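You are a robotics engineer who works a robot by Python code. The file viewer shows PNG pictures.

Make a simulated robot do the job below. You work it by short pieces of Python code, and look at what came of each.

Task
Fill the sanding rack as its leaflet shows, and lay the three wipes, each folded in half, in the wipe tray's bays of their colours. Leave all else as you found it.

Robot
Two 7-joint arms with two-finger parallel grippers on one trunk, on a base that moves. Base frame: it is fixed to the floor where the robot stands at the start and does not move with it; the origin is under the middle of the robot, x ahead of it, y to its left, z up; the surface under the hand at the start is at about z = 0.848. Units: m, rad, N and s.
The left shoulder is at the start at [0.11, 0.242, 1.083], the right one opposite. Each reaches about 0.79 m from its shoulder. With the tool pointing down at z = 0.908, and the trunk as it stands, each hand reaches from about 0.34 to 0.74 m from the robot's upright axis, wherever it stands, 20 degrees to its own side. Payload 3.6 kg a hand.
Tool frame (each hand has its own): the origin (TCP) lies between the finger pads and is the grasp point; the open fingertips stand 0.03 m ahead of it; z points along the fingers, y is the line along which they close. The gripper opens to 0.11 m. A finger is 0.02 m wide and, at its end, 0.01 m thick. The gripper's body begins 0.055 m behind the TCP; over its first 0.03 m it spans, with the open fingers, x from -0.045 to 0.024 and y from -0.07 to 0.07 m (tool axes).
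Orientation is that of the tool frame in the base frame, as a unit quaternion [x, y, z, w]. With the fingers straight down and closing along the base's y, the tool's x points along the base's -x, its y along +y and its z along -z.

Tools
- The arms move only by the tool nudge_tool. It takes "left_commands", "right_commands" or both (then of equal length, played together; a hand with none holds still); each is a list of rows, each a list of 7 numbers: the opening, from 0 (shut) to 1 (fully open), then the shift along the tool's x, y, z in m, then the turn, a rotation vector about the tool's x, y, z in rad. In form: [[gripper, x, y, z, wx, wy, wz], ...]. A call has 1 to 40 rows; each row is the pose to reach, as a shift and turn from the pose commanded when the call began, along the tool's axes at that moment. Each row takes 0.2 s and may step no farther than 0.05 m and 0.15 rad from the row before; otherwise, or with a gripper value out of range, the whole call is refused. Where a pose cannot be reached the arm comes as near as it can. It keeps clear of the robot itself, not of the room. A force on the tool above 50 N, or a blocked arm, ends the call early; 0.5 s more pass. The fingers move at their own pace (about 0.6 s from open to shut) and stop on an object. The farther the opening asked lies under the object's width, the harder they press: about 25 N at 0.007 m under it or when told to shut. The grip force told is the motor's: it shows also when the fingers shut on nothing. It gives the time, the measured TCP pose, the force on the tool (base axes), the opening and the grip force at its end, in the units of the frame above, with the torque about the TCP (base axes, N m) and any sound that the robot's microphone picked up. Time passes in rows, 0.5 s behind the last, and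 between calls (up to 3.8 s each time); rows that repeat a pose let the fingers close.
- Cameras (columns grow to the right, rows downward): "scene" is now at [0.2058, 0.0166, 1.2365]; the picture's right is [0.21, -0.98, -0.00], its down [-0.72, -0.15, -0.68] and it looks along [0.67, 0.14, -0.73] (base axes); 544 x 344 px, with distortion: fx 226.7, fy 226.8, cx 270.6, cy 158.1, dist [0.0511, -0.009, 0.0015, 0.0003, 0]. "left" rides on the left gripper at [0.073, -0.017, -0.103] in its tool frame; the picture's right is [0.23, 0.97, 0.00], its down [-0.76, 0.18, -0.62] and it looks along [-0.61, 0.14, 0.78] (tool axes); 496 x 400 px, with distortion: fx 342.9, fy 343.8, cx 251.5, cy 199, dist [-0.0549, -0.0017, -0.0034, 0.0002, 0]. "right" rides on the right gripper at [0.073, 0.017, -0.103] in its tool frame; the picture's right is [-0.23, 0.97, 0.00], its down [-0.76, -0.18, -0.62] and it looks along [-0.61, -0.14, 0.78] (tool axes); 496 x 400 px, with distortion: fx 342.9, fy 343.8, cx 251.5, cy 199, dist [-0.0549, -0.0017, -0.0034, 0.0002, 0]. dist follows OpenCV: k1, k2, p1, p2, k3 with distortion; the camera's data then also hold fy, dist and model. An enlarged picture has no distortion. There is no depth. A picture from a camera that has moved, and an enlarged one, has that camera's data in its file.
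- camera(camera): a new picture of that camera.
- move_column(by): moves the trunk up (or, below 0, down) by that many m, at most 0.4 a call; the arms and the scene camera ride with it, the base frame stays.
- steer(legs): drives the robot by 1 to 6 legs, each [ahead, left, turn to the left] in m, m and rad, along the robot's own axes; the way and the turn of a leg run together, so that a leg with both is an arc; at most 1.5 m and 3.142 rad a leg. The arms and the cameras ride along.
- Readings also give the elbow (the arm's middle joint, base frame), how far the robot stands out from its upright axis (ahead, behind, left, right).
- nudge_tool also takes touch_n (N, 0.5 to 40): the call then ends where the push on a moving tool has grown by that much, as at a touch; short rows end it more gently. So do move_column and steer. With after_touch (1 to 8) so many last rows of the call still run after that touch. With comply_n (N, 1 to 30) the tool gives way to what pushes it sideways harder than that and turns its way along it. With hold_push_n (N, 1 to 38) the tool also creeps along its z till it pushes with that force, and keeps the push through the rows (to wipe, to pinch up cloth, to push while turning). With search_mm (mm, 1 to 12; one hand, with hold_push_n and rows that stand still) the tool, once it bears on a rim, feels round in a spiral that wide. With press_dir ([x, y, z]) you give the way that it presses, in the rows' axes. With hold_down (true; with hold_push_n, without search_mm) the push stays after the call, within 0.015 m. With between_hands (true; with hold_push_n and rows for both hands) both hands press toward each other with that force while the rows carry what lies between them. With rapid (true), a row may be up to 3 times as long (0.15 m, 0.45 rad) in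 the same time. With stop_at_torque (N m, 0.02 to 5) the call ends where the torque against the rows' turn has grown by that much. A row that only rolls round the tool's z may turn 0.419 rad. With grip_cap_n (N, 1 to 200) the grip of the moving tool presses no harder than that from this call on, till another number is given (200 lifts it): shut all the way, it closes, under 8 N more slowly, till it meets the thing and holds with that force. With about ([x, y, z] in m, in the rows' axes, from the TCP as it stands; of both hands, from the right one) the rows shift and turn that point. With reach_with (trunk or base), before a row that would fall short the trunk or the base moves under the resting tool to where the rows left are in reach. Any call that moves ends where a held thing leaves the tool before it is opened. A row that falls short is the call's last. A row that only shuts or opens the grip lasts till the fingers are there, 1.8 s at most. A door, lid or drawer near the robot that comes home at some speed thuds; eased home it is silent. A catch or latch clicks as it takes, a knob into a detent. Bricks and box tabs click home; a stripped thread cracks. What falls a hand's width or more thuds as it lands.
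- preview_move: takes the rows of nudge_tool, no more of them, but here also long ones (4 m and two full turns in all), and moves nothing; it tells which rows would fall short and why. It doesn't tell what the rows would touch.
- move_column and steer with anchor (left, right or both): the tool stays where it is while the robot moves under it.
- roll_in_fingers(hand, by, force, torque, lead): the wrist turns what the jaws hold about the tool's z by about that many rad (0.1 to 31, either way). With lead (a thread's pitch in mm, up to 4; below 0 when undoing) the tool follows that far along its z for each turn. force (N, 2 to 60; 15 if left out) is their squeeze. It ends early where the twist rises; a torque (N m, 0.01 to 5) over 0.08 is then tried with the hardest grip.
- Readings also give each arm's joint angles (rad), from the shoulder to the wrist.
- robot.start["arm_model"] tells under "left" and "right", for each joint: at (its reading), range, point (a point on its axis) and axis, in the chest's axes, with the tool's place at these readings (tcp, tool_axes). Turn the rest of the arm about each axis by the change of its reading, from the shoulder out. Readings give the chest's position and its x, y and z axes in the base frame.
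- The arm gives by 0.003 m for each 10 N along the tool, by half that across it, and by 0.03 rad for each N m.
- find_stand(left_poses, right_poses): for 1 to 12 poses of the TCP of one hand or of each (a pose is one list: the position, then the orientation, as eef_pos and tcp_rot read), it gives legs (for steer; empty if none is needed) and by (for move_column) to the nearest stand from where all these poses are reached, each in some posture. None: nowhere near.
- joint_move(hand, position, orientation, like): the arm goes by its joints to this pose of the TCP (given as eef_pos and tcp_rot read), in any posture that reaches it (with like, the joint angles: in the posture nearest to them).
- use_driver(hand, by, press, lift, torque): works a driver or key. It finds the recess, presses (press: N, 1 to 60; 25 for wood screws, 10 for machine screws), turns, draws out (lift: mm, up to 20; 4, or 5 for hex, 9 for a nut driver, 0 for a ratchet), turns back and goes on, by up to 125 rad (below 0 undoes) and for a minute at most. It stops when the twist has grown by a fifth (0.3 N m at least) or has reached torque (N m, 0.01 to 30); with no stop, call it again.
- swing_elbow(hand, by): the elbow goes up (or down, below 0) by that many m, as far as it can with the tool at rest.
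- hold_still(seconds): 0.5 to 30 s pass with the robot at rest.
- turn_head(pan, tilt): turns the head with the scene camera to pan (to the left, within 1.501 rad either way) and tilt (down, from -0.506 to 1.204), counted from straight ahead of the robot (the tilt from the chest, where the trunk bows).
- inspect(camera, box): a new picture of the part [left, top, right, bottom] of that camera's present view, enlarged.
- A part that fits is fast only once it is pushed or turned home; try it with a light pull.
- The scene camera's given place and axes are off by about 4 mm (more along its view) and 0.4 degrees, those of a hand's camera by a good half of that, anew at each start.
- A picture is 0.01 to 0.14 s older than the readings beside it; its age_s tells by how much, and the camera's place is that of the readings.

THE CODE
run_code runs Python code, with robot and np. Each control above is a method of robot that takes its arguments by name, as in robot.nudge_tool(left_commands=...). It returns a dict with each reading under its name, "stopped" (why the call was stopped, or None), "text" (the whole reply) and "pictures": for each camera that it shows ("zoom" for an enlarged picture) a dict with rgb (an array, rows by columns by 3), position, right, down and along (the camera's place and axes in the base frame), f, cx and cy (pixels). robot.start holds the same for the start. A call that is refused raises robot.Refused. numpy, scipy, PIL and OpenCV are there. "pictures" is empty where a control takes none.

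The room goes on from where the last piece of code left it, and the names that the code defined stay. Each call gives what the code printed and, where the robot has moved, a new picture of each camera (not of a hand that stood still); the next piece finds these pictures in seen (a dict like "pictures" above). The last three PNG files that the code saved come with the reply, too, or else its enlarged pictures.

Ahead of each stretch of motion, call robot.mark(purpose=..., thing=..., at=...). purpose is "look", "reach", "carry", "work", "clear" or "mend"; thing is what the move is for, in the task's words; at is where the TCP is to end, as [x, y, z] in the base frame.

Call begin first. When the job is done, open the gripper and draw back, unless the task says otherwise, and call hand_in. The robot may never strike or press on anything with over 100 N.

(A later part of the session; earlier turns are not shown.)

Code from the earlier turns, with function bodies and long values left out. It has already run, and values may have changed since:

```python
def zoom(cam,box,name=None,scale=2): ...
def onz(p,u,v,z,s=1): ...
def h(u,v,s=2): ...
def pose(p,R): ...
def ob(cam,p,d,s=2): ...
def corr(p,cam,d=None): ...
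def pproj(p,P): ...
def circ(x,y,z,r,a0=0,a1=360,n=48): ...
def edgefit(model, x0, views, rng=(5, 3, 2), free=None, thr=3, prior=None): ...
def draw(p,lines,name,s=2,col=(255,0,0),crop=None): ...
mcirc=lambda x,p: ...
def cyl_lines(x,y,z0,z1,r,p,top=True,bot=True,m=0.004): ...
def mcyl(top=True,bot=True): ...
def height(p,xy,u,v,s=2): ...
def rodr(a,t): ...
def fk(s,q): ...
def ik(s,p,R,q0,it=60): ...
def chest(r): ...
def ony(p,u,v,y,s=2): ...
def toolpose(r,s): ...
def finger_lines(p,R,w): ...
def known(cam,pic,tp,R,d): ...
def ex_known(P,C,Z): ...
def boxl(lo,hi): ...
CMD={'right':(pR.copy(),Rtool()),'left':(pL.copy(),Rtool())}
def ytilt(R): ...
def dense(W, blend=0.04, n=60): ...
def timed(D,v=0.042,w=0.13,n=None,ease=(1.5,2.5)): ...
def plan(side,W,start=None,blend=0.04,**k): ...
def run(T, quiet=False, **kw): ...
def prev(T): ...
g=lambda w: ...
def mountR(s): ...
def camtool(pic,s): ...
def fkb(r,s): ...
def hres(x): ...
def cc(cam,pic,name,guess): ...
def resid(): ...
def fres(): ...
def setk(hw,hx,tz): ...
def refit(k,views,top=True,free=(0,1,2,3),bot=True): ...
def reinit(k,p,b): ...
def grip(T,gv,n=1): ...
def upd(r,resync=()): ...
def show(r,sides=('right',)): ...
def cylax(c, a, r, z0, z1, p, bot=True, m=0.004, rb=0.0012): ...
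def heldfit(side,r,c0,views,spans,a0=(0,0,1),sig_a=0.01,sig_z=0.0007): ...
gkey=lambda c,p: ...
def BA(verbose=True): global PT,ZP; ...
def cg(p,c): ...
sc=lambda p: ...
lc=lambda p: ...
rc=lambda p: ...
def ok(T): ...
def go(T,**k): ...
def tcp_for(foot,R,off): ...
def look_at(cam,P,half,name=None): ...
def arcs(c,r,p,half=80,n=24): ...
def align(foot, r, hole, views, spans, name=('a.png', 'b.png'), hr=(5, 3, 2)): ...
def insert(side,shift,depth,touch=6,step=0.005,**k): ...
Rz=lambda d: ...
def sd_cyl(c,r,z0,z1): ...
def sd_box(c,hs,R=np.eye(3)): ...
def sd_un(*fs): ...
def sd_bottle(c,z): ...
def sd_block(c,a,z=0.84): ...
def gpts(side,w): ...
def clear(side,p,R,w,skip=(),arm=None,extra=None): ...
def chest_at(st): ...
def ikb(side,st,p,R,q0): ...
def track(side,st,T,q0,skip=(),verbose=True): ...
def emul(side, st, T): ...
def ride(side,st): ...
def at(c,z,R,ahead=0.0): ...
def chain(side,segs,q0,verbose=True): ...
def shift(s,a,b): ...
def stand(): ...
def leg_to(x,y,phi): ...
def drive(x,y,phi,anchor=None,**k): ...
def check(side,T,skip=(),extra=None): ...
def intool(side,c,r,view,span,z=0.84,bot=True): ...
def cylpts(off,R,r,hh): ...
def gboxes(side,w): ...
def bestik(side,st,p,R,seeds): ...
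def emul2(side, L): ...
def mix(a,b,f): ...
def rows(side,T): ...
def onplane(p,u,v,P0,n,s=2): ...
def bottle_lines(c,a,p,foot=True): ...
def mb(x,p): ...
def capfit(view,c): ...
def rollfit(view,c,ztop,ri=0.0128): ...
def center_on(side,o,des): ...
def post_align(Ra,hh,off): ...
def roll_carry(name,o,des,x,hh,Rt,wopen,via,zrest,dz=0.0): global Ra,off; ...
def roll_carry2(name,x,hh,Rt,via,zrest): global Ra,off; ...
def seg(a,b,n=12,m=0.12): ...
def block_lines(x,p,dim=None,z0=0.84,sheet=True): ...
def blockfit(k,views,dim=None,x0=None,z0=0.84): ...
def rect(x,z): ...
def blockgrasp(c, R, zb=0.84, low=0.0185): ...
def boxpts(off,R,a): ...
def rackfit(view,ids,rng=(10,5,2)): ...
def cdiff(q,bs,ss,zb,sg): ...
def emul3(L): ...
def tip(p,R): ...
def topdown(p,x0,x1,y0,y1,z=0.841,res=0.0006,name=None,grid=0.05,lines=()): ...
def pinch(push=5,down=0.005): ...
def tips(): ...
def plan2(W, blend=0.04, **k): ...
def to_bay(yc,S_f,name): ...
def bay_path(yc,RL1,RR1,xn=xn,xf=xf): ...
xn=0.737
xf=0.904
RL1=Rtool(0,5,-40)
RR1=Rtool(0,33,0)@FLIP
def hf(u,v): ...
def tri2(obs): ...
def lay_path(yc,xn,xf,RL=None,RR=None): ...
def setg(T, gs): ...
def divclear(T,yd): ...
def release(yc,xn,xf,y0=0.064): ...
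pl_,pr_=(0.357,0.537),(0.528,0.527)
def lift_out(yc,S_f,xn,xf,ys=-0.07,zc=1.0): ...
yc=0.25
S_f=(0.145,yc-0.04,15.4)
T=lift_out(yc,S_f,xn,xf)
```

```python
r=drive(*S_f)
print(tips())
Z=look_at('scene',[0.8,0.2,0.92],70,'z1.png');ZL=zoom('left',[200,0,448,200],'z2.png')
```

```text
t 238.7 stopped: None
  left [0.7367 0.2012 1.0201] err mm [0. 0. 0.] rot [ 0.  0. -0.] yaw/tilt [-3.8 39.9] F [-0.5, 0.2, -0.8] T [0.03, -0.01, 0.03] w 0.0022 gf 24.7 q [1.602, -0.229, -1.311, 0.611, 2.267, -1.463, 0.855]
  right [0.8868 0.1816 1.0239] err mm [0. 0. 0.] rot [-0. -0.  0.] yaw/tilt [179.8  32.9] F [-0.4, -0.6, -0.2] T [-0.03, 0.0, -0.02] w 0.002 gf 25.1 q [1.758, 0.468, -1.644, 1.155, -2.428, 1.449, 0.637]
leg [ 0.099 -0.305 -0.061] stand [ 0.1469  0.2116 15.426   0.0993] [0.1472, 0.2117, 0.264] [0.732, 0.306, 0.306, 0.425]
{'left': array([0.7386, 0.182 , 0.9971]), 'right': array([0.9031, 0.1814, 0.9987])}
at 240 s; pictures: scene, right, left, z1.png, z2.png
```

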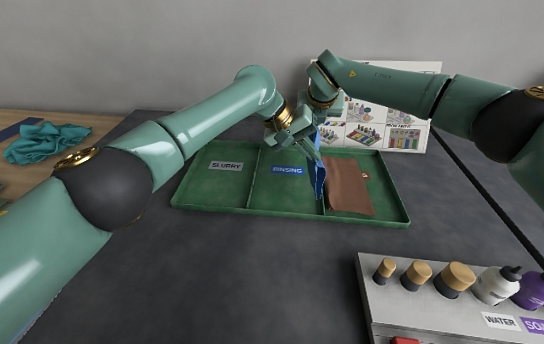

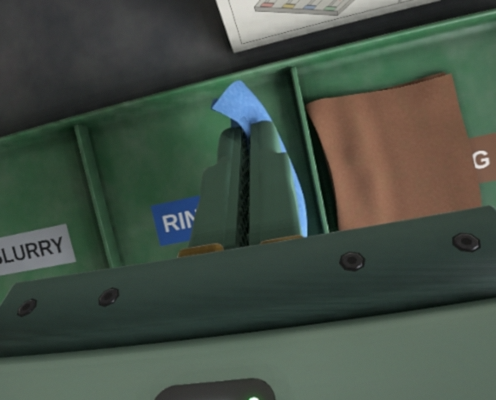

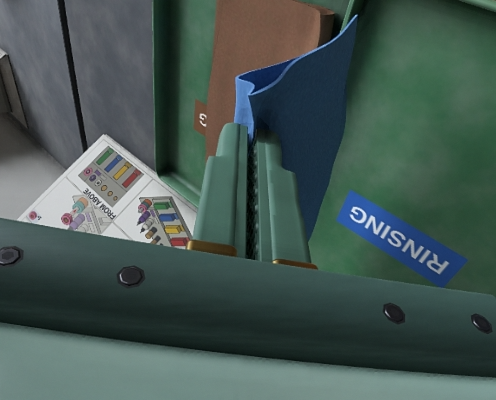

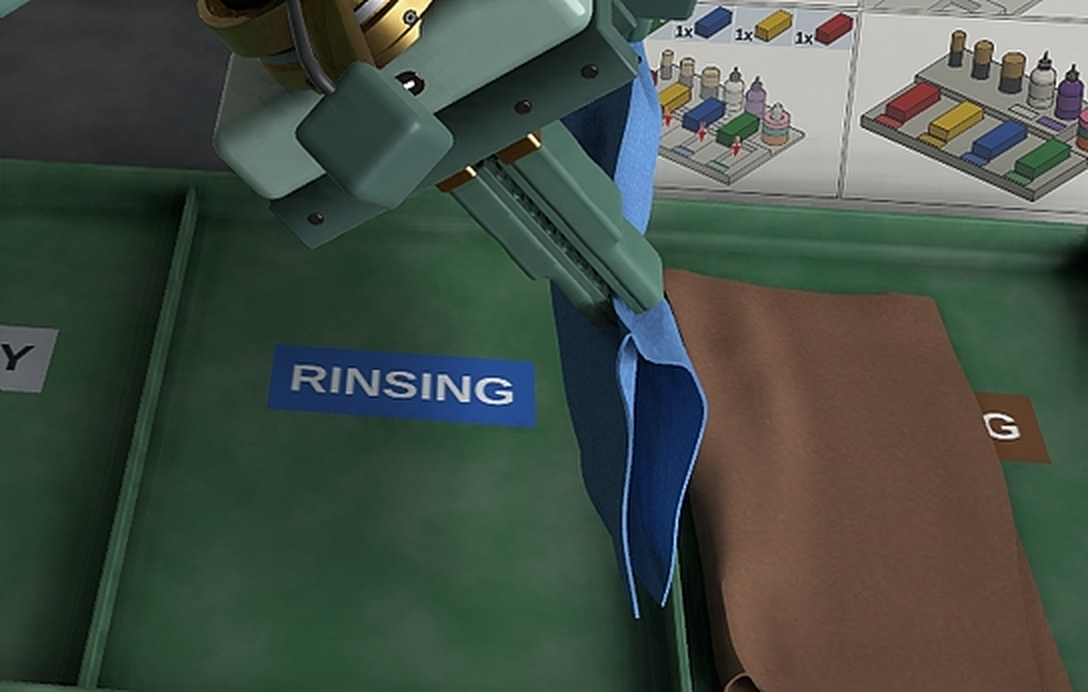

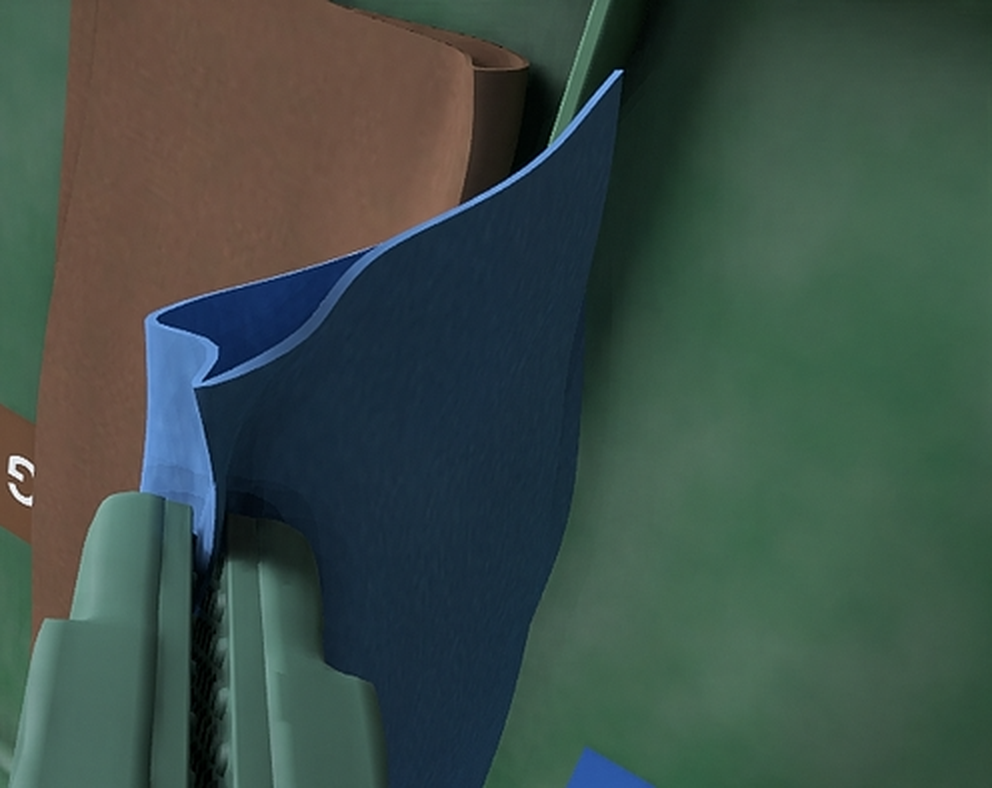

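```python
s_=sc(Z);l_=lc(ZL)
c,e=tri2([(s_,637,617),(l_,620,72)]);print(c,e)
for u,v in((590,300),(573,500),(530,630),(485,785)): print(onz(l_,u,v,c[2],2).round(3))
print(onz(s_,663,606,c[2]+0.004,2).round(3))
for u,v in((88,685),(192,190),(686,690)): print(onz(s_,u,v,0.86,2).round(3))
```

```text
[0.6953 0.1693 0.8981] [1.0, 1.0]
[0.726 0.178 0.898]
[0.757 0.188 0.898]
[0.783 0.19  0.898]
[0.819 0.194 0.898]
[0.698 0.161 0.902]
[0.677 0.348 0.86 ]
[0.958 0.355 0.86 ]
[0.699 0.147 0.86 ]
at 240 s; pictures: none, as the robot has not moved
```

```python
xn,xf=0.74,0.906
def lay_path(yc,xn,xf,pts=((-0.06,0.96,0),(-0.028,0.941,0),(0.008,0.909,0),(0.035,0.879,0.002),(0.052,0.866,0.005))):
    return [([xn,yc+y,z+dz],RL1,[xf,yc+y,z],RR1,0.02) for y,z,dz in pts]
T=plan2(lay_path(yc,xn,xf),v=0.015,w=0.09,ease=(2,3))
print(divclear(T,0.35))
robot.mark(purpose='carry',thing='blue wipe',at=list(T['right'][-1][0]))
r=go(T)
Z=look_at('scene',[0.8,0.25,0.87],80,'z1.png')
```

```text
{'left': (np.float64(18.7), np.float64(0.8605)), 'right': (np.float64(30.0), np.float64(0.8606))}
t 243.8 stopped: None
  left [0.7375 0.3204 0.8939] err mm [-0.5 -0.8  0. ] rot [-1. -3.  1.] yaw/tilt [-4.2 40.3] F [1.6, 0.4, -0.3] T [0.04, 0.04, 0.01] w 0.0022 gf 24.9 q [1.367, -0.023, -1.246, 0.602, 2.196, -1.435, 0.536]
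  right [0.8876 0.3006 0.8916] err mm [-2.1 -1.4  0.5] rot [-2. -3.  2.] yaw/tilt [-179.9   33.2] F [-0.6, 0.2, 0.4] T [-0.03, -0.01, 0.0] w 0.002 gf 24.5 q [1.489, -0.12, -1.581, 0.305, -2.412, 1.108, 0.592]
  * left joints allow a turn about the tool's z of [3.491, -1.222]
  * right joints allow a turn about the tool's z of [2.443, -3.491]
at 244 s; pictures: scene, right, left, z1.png
```

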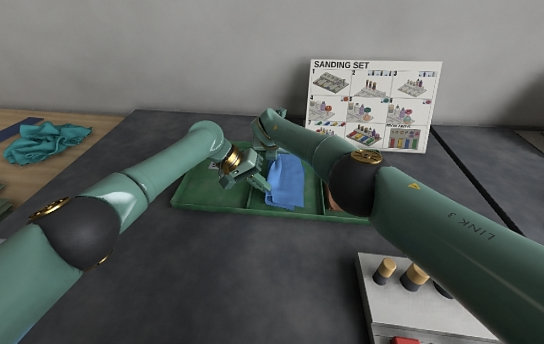

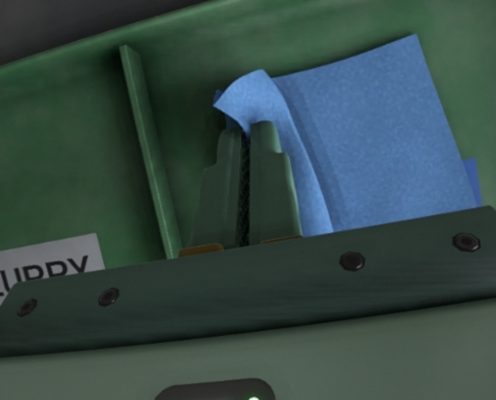

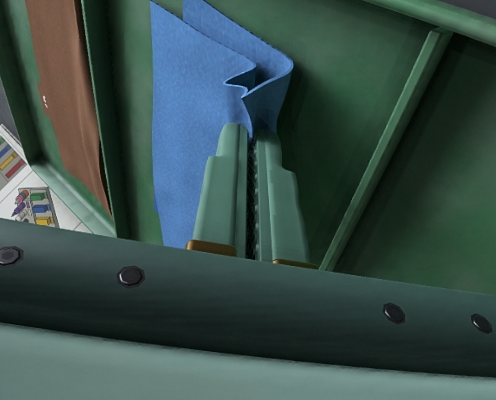

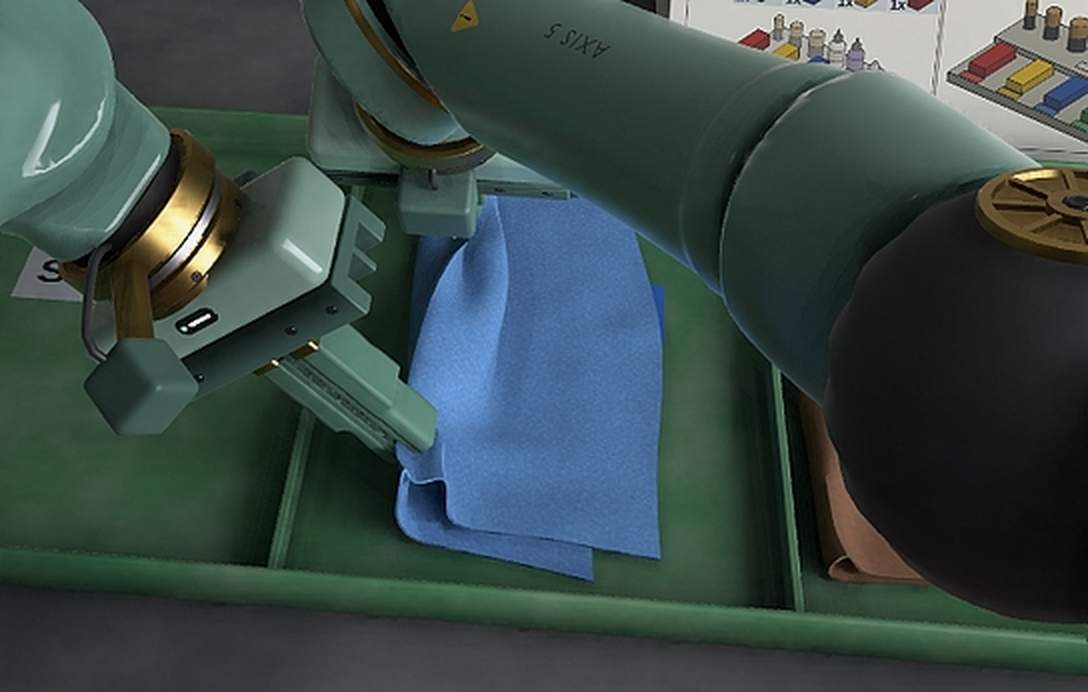

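```python
s_=sc(Z)
for u,v in((593,580),(660,559),(663,340),(635,232),(405,535),(455,527)): print((u,v),onz(s_,u,v,0.847,2).round(3))
ZL=zoom('left',[110,0,360,200],'z2.png')
ZR=zoom('right',[180,10,490,260],'z3.png')
Z1=look_at('scene',[0.73,0.26,0.855],36,'z1.png')
```

```text
(593, 580) [0.694 0.224 0.847]
(660, 559) [0.708 0.198 0.847]
(663, 340) [0.835 0.197 0.847]
(635, 232) [0.911 0.212 0.847]
(405, 535) [0.708 0.301 0.847]
(455, 527) [0.714 0.282 0.847]
at 244 s; pictures: z2.png, z3.png, z1.png
```

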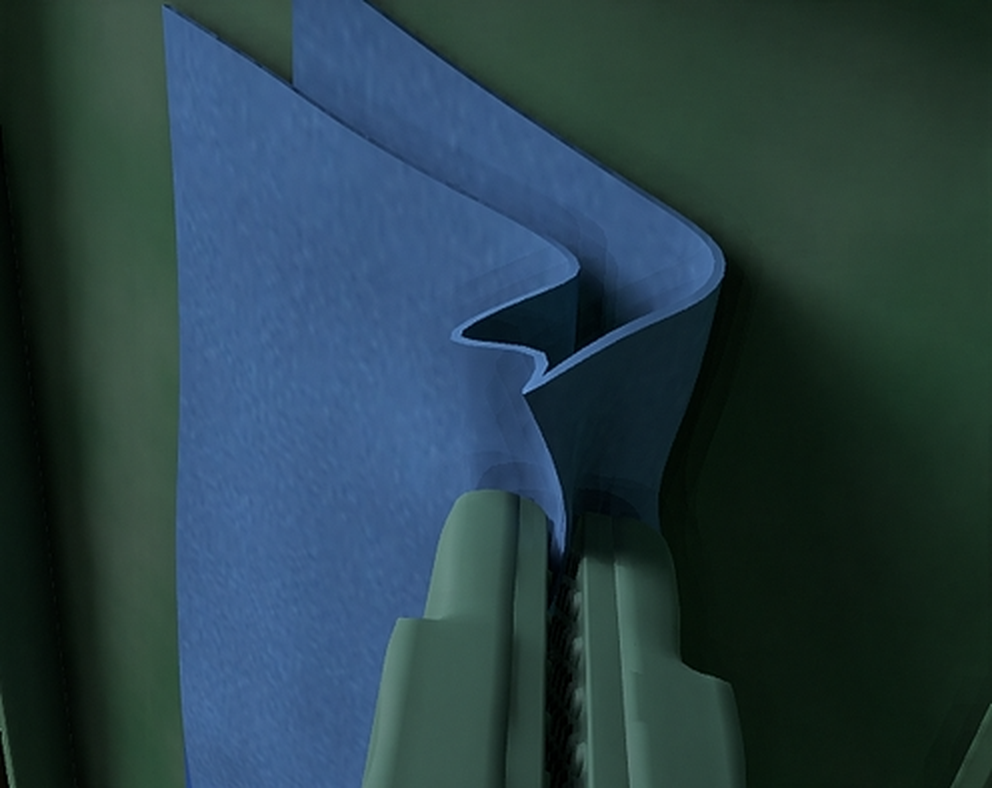

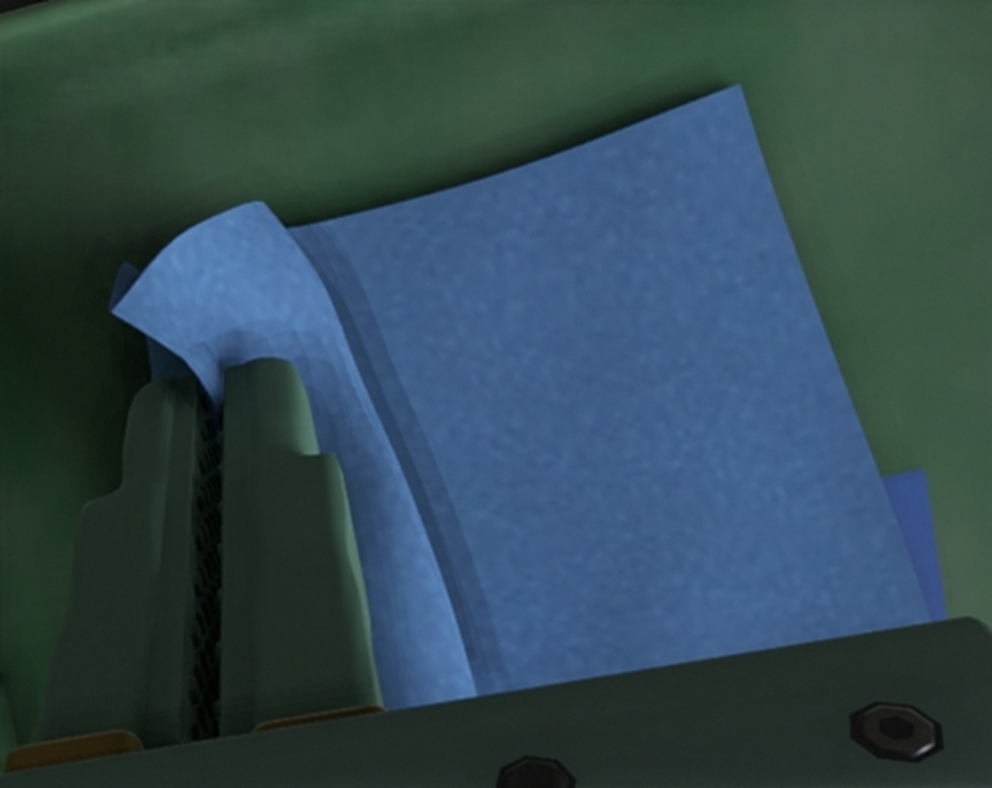

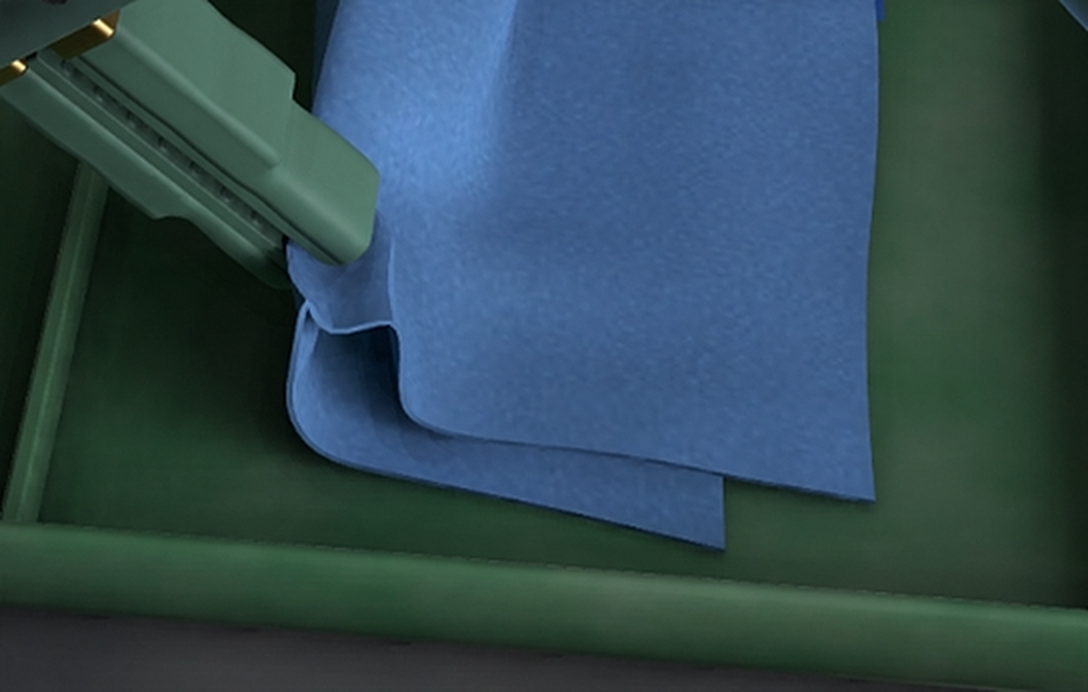

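```python
T=plan2(lay_path(yc,xn,xf,((0.025,0.897,0.002),(-0.012,0.932,0),(-0.043,0.956,0))),v=0.016,w=0.09,ease=(2,3))
robot.mark(purpose='mend',thing='blue wipe',at=list(T['right'][-1][0]))
r=go(T)
Z=look_at('scene',[0.77,0.21,0.90],60,'z1.png');ZL=zoom('left',[200,0,448,200],'z2.png')
```

```text
t 246.3 stopped: None
  left [0.7379 0.224  0.9792] err mm [-0.1 -2.3  0.3] rot [-3. -4. -4.] yaw/tilt [-4.6 40.4] F [0.3, 0.6, -0.2] T [0.02, 0.0, 0.0] w 0.0022 gf 24.7 q [1.515, -0.168, -1.302, 0.649, 2.215, -1.419, 0.775]
  right [0.8892 0.2075 0.9818] err mm [-0.5  0.5  0.6] rot [-2. -5.  4.] yaw/tilt [-179.8   33.3] F [-0.7, -0.6, 0.4] T [-0.01, 0.01, -0.04] w 0.002 gf 24.6 q [1.677, 0.38, -1.648, 1.059, -2.456, 1.367, 0.691]
  * left joints allow a turn about the tool's z of [3.84, -1.222]
  * right joints allow a turn about the tool's z of [2.443, -3.84]
at 247 s; pictures: scene, right, left, z1.png, z2.png
```

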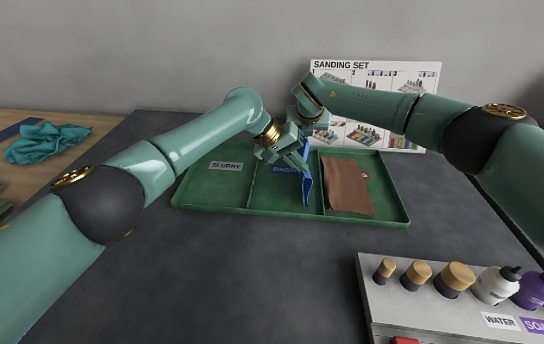

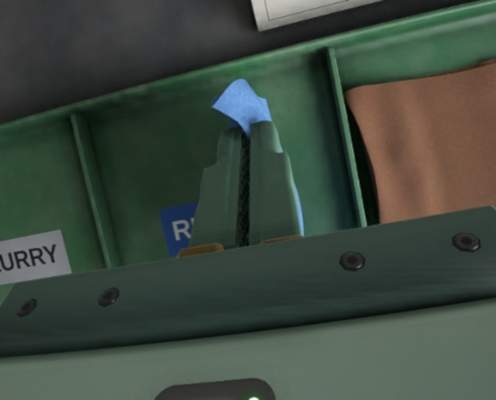

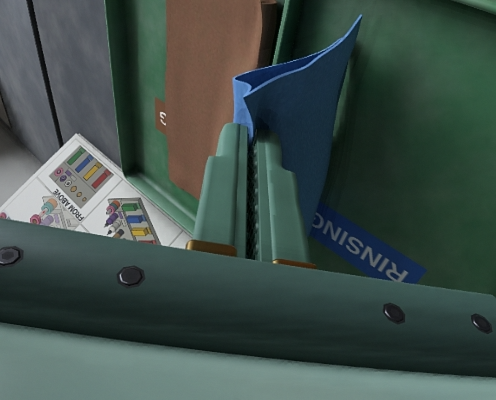

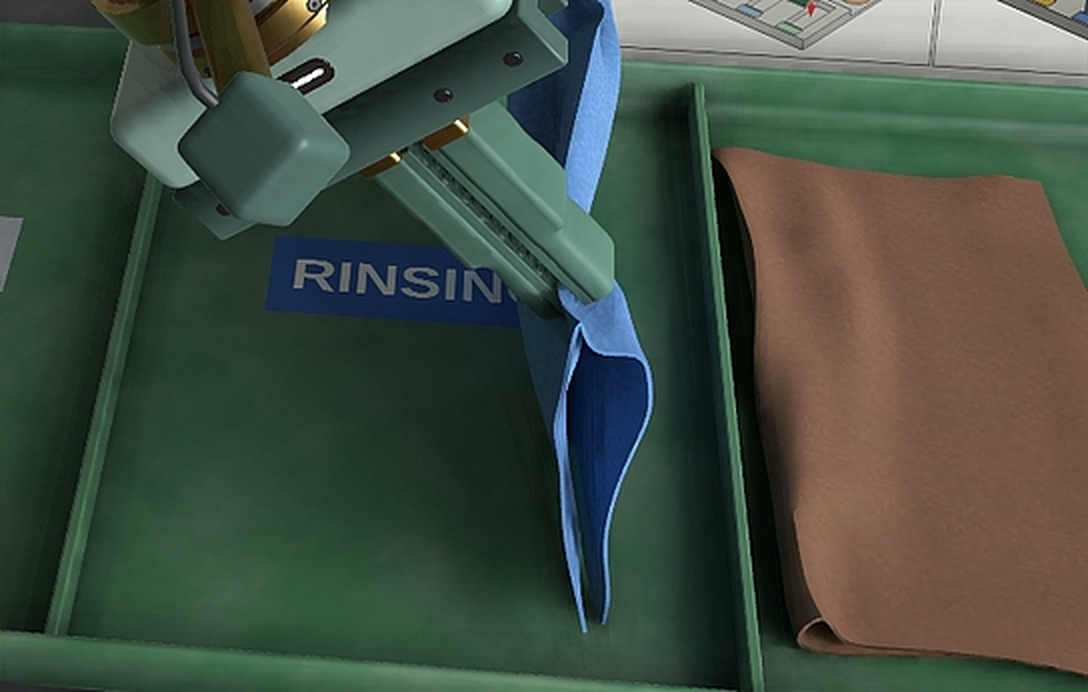

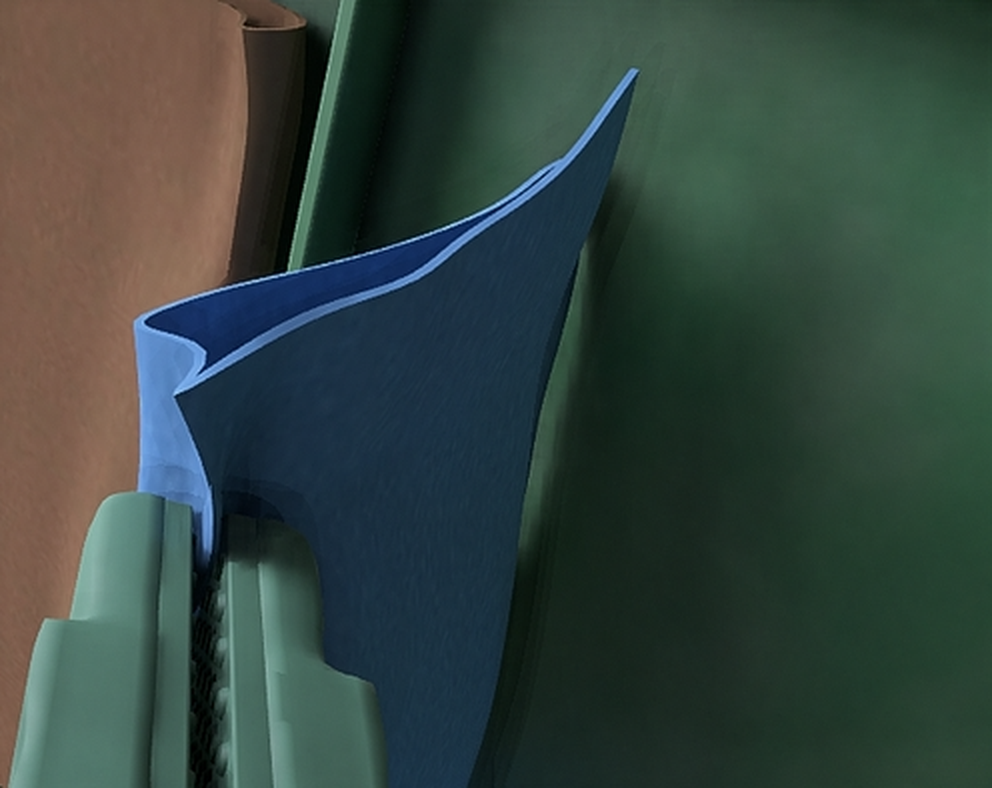

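```python
T=plan2(lay_path(yc,xn,xf,((-0.036,0.939,0),(-0.014,0.916,0),(0.012,0.888,0.001),(0.031,0.864,0.003))),v=0.013,w=0.09,ease=(2,3))
print(divclear(T,0.35))
robot.mark(purpose='mend',thing='blue wipe',at=list(T['right'][-1][0]))
r=go(T)
Z=look_at('scene',[0.8,0.25,0.87],70,'z1.png');ZL=zoom('left',[110,0,360,200],'z2.png')
```

```text
{'left': (np.float64(32.0), np.float64(0.8565)), 'right': (np.float64(47.8), np.float64(0.8586))}
t 250.7 stopped: None
  left [0.7384 0.2985 0.8899] err mm [ 0.4 -1.8 -0. ] rot [-3. -3.  0.] yaw/tilt [-4.3 40.4] F [0.7, -0.6, 0.8] T [0.04, 0.02, -0.02] w 0.0022 gf 25.5 q [1.365, -0.084, -1.248, 0.545, 2.178, -1.41, 0.522]
  right [0.8904 0.2808 0.8893] err mm [ 0.7 -0.2  0.1] rot [-2. -4.  3.] yaw/tilt [-179.8   33.2] F [-0.4, 0.3, 0.7] T [-0.03, 0.01, 0.0] w 0.002 gf 24.9 q [1.494, 0.021, -1.614, 0.534, -2.449, 1.15, 0.675]
  * left joints allow a turn about the tool's z of [3.491, -1.222]
  * right joints allow a turn about the tool's z of [2.443, -3.665]
at 251 s; pictures: scene, right, left, z1.png, z2.png
```

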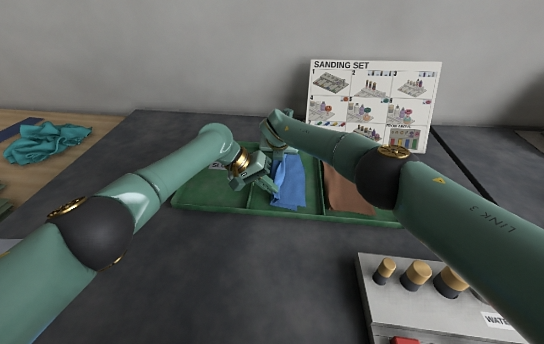

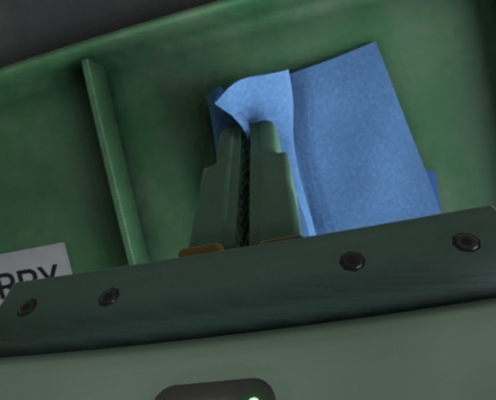

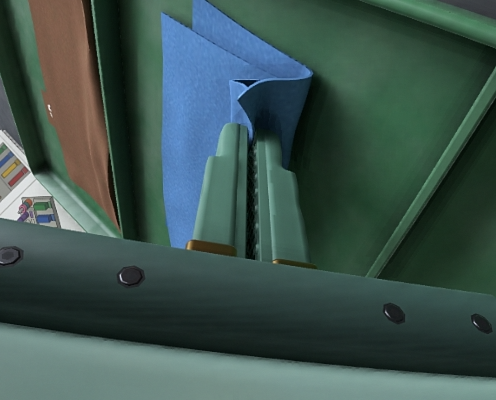

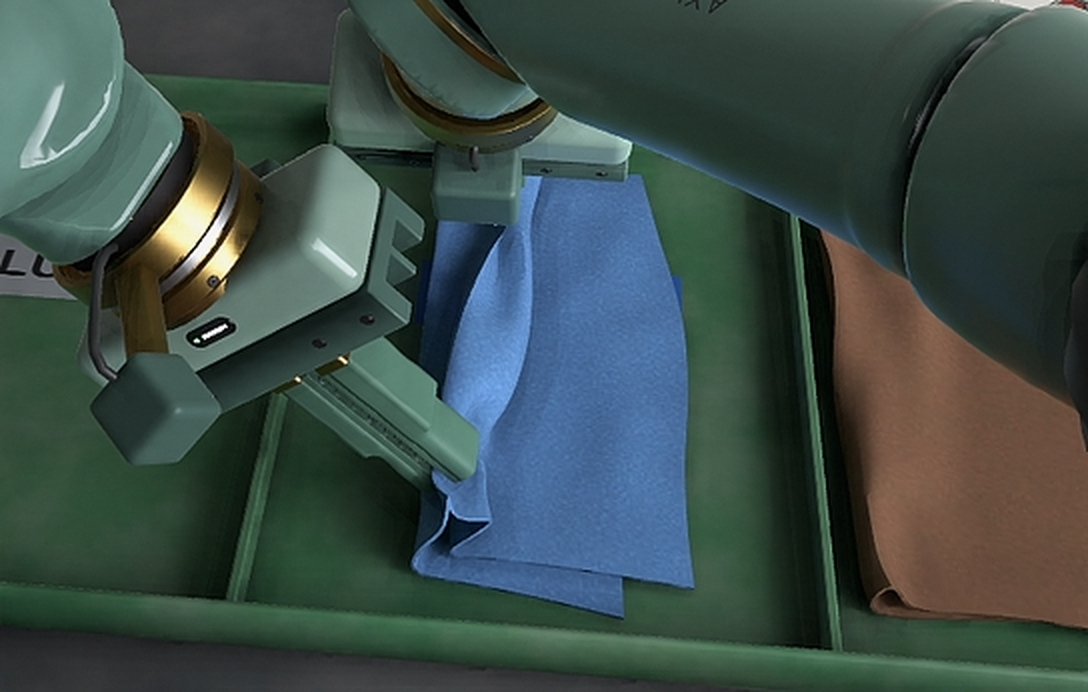

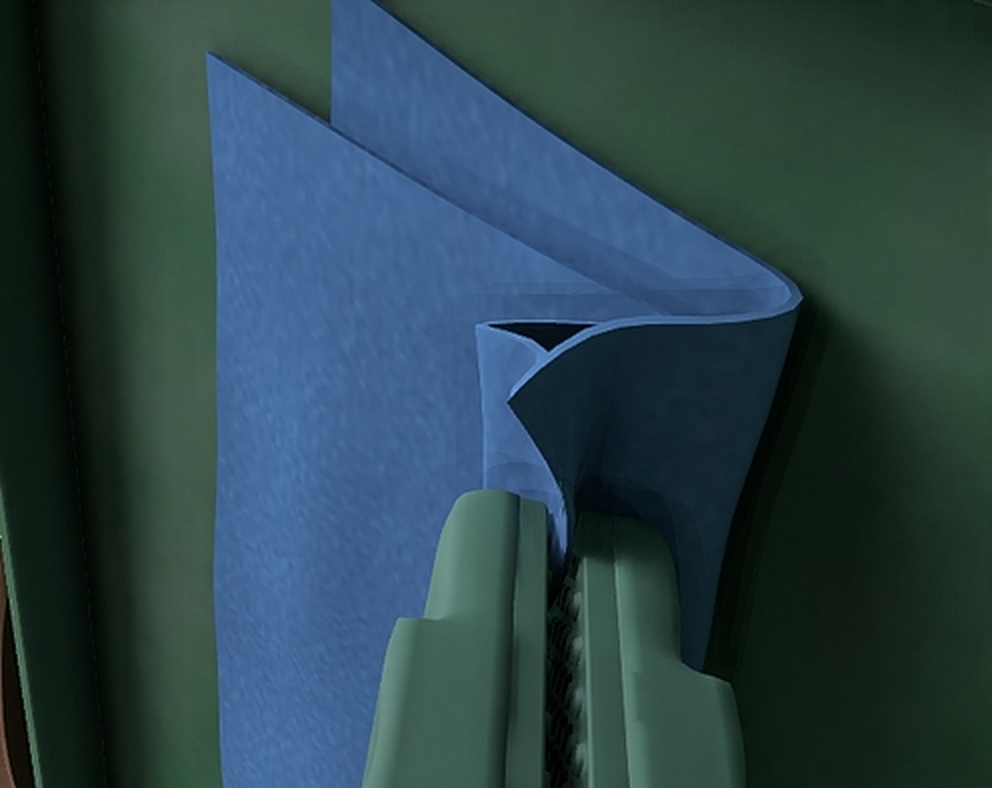

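```python
s_=sc(Z)
for u,v in((623,617),(694,588),(688,370),(639,176),(415,572)): print((u,v),onz(s_,u,v,0.846,2).round(3))
Z1=look_at('scene',[0.72,0.26,0.86],30,'z1.png')
ZL1=zoom('left',[205,40,325,137],'z2.png')
ZR=zoom('right',[180,10,490,260],'z3.png')
```

```text
(623, 617) [0.695 0.216 0.846]
(694, 588) [0.711 0.192 0.846]
(688, 370) [0.819 0.194 0.846]
(639, 176) [0.94  0.216 0.846]
(415, 572) [0.706 0.29  0.846]
at 251 s; pictures: z1.png, z2.png, z3.png
```

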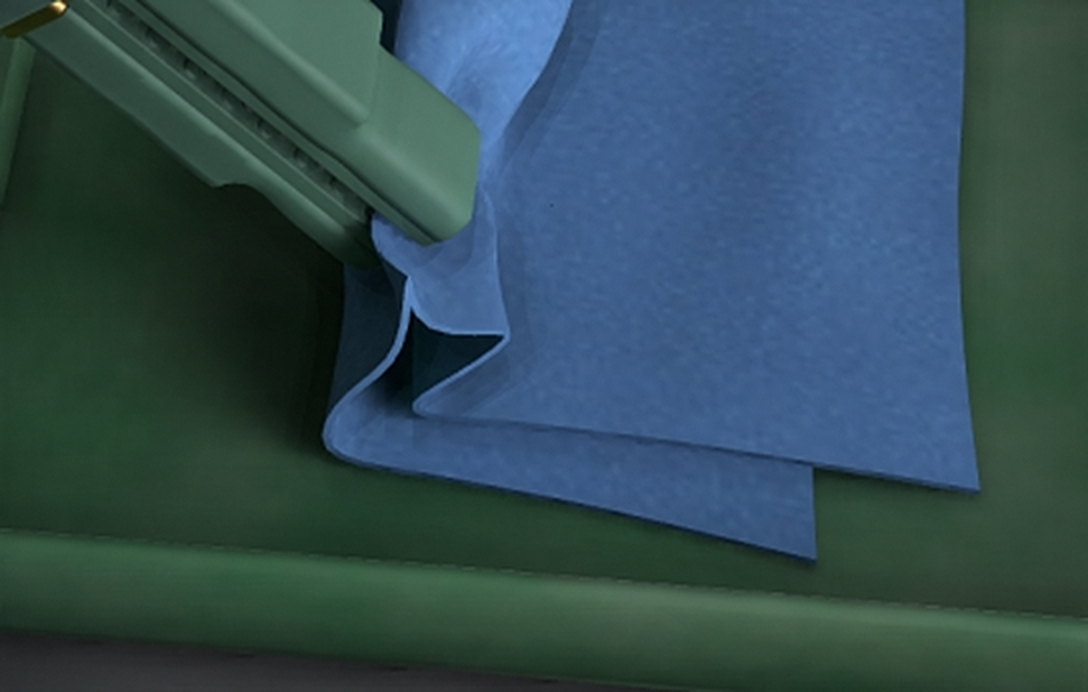

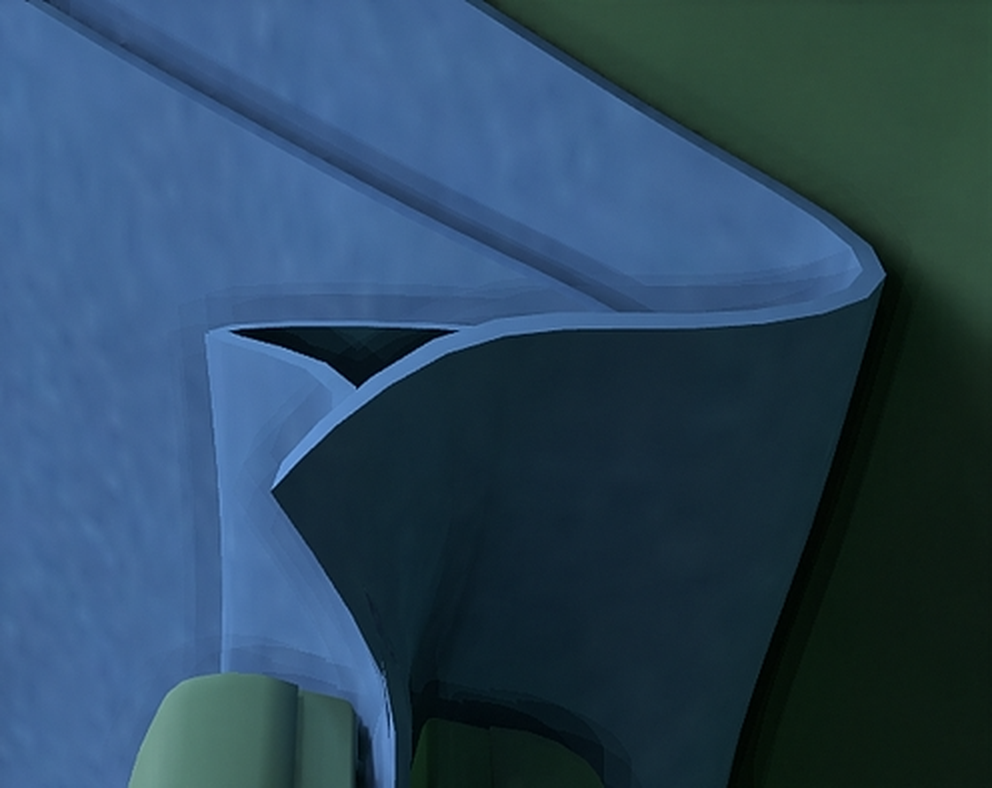

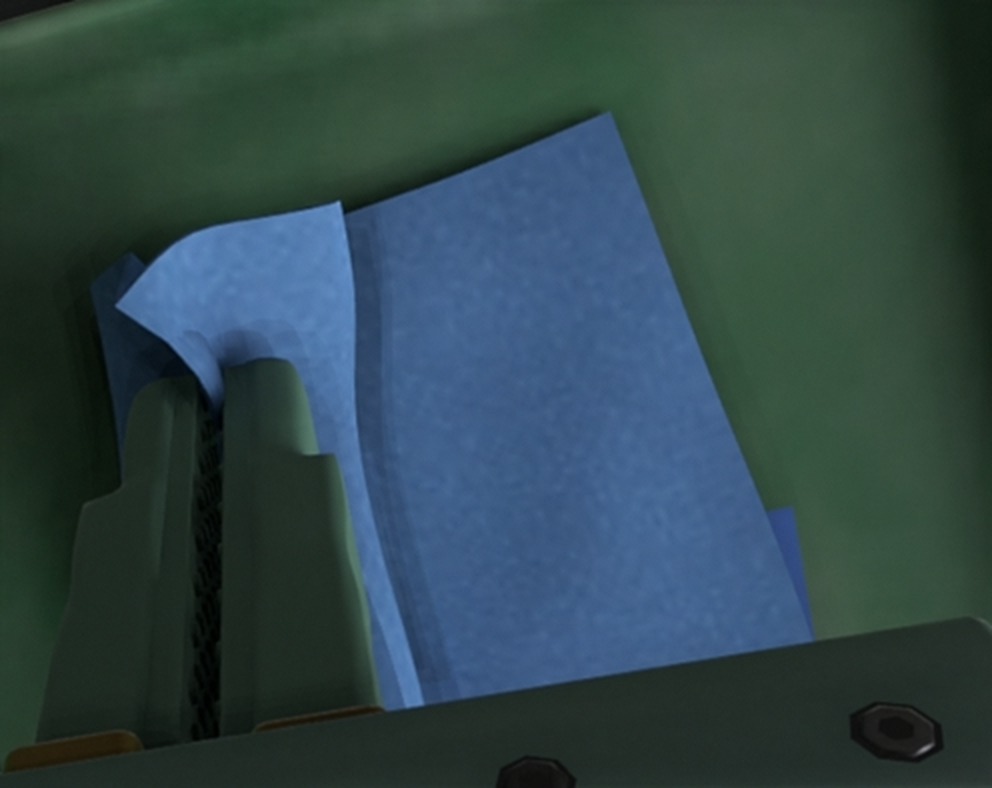

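```python
s1=sc(Z1);l1=lc(ZL1)
A,e=tri2([(s1,409,278),(l1,272,490)]);print(A,e)
S,e=tri2([(s1,506,336),(l1,207,333)]);print(S,e)
B,e=tri2([(s1,326,440),(l1,880,272)]);print(B,e)
Tf=onz(s1,415,410,0.849,2);cb=onz(s1,816,559,0.845,2);ct=onz(s1,979,490,0.845,2);print(Tf,cb,ct)
n=np.linalg.norm
print('bottom',n(A-B),n(B-cb),'top',n(A-S),n(S-Tf),n(Tf-ct))
```

```text
[0.7142 0.2795 0.8791] [0.3, 0.3]
[0.7152 0.2646 0.8674] [0.7, 0.7]
[0.7055 0.2909 0.8498] [0.1, 0.1]
[0.7136 0.2781 0.849 ] [0.696 0.216 0.845] [0.7118 0.1919 0.845 ]
bottom 0.03262115877770129 0.0756031197312509 top 0.01897103054659925 0.022904311350637748 0.08639826476549727
at 251 s; pictures: none, as the robot has not moved
```

```python
T=plan2(lay_path(yc,xn,xf,((0.045,0.915,0.001),(0.066,0.975,0))),v=0.02,w=0.09,ease=(2,3))
print(divclear(T,0.35))
robot.mark(purpose='mend',thing='blue wipe',at=list(T['right'][-1][0]))
r=go(T)
Z=look_at('scene',[0.77,0.31,0.91],60,'z1.png');ZL=zoom('left',[200,0,448,200],'z2.png')
```

```text
{'left': (np.float64(33.9), np.float64(0.8607)), 'right': (np.float64(48.0), np.float64(0.8629))}
t 252.9 stopped: None
  left [0.7384 0.3353 0.9978] err mm [ 0.4 -0.  -0.1] rot [-2. -4.  1.] yaw/tilt [-4.3 40.4] F [-0.7, 0.6, -0.3] T [0.02, 0.01, 0.02] w 0.0022 gf 24.8 q [1.527, 0.087, -1.258, 0.805, 2.313, -1.559, 0.768]
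  right [0.8895 0.3159 1.0017] err mm [-0.1 -0.1  1.5] rot [-3. -6.  3.] yaw/tilt [-179.8   33.3] F [-0.4, -0.1, 0.1] T [0.01, 0.03, -0.04] w 0.002 gf 25.1 q [1.688, -0.061, -1.611, 0.485, -2.386, 1.351, 0.539]
  * left joints allow a turn about the tool's z of [3.84, -1.222]
  * right joints allow a turn about the tool's z of [2.443, -3.491]
at 254 s; pictures: scene, right, left, z1.png, z2.png
```

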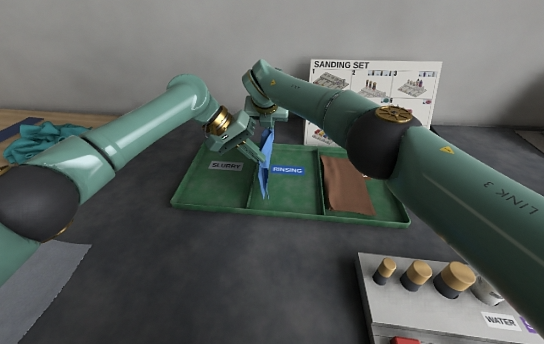

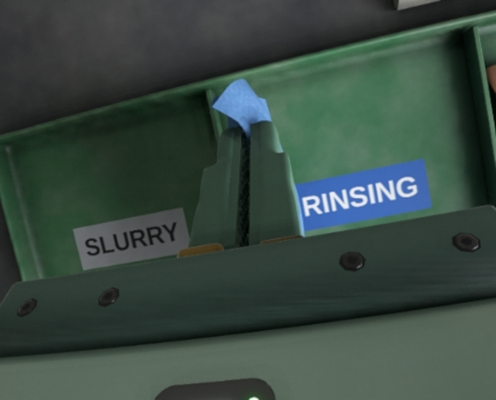

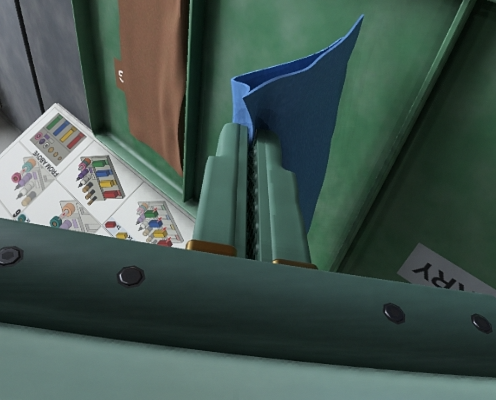

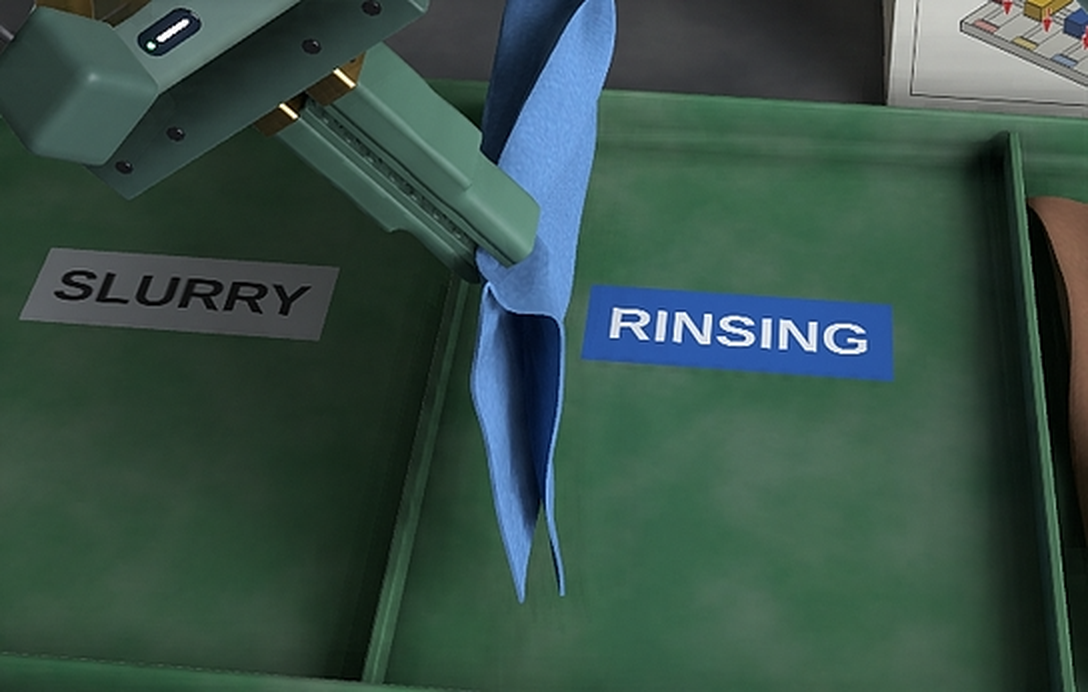

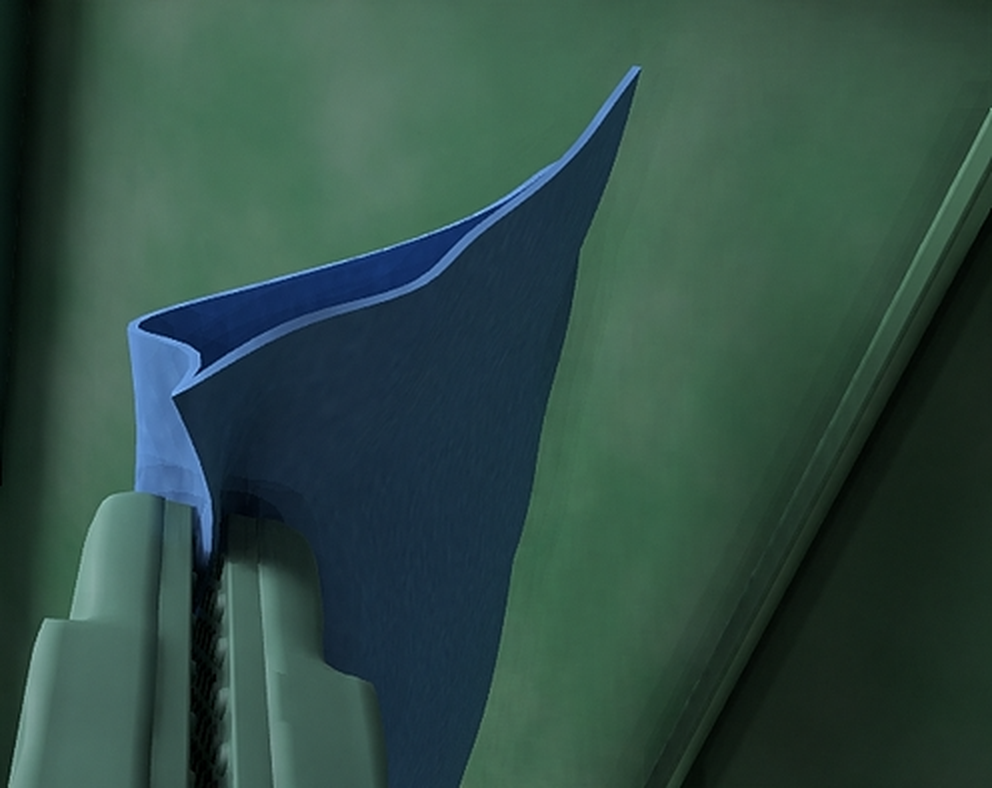

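```python
s_=sc(Z);l_=lc(ZL)
print(tri2([(s_,521,602),(l_,636,68)]),tri2([(s_,562,596),(l_,566,160)]))
W=[([xn,yl,z+dz],RL1,[xf,yr,z],RR1,0.02) for yl,yr,z,dz in((0.315,0.315,0.956,0),(0.295,0.296,0.936,0),(0.258,0.262,0.908,0),(0.222,0.229,0.88,0.002),(0.2,0.209,0.866,0.004))]
T=plan2(W,v=0.014,w=0.09,ease=(2,3))
print(divclear(T,0.35),divclear(T,0.148))
robot.mark(purpose='mend',thing='blue wipe',at=list(T['right'][-1][0]))
r=go(T)
Z=look_at('scene',[0.8,0.25,0.87],70,'z1.png');ZL=zoom('left',[150,0,450,240],'z2.png')
```

```text
(array([0.6958, 0.3067, 0.8782]), [0.3, 0.3]) (array([0.713 , 0.2958, 0.8636]), [1.9, 1.9])
{'left': (np.float64(40.7), np.float64(0.8595)), 'right': (np.float64(75.1), np.float64(0.8606))} {'left': (np.float64(40.7), np.float64(0.8595)), 'right': (np.float64(42.2), np.float64(0.8606))}
t 257.6 stopped: None
  left [0.7369 0.2171 0.8945] err mm [-1.1 -2.1  1.7] rot [-2. -3.  0.] yaw/tilt [-4.3 40.4] F [1.0, -0.2, 0.1] T [0.05, -0.01, 0.05] w 0.0022 gf 25.1 q [1.405, -0.34, -1.293, 0.274, 2.199, -1.347, 0.469]
  right [0.89   0.2083 0.8917] err mm [ 0.4 -0.7  0.6] rot [-2. -3.  4.] yaw/tilt [-179.8   33.1] F [-1.4, 0.1, 0.8] T [0.01, 0.04, -0.02] w 0.002 gf 24.8 q [1.515, 0.318, -1.656, 0.922, -2.489, 1.187, 0.77]
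  * left joints allow a turn about the tool's z of [0.0, 0.0]
  * right joints allow a turn about the tool's z of [2.443, -4.014]
at 258 s; pictures: scene, right, left, z1.png, z2.png
```

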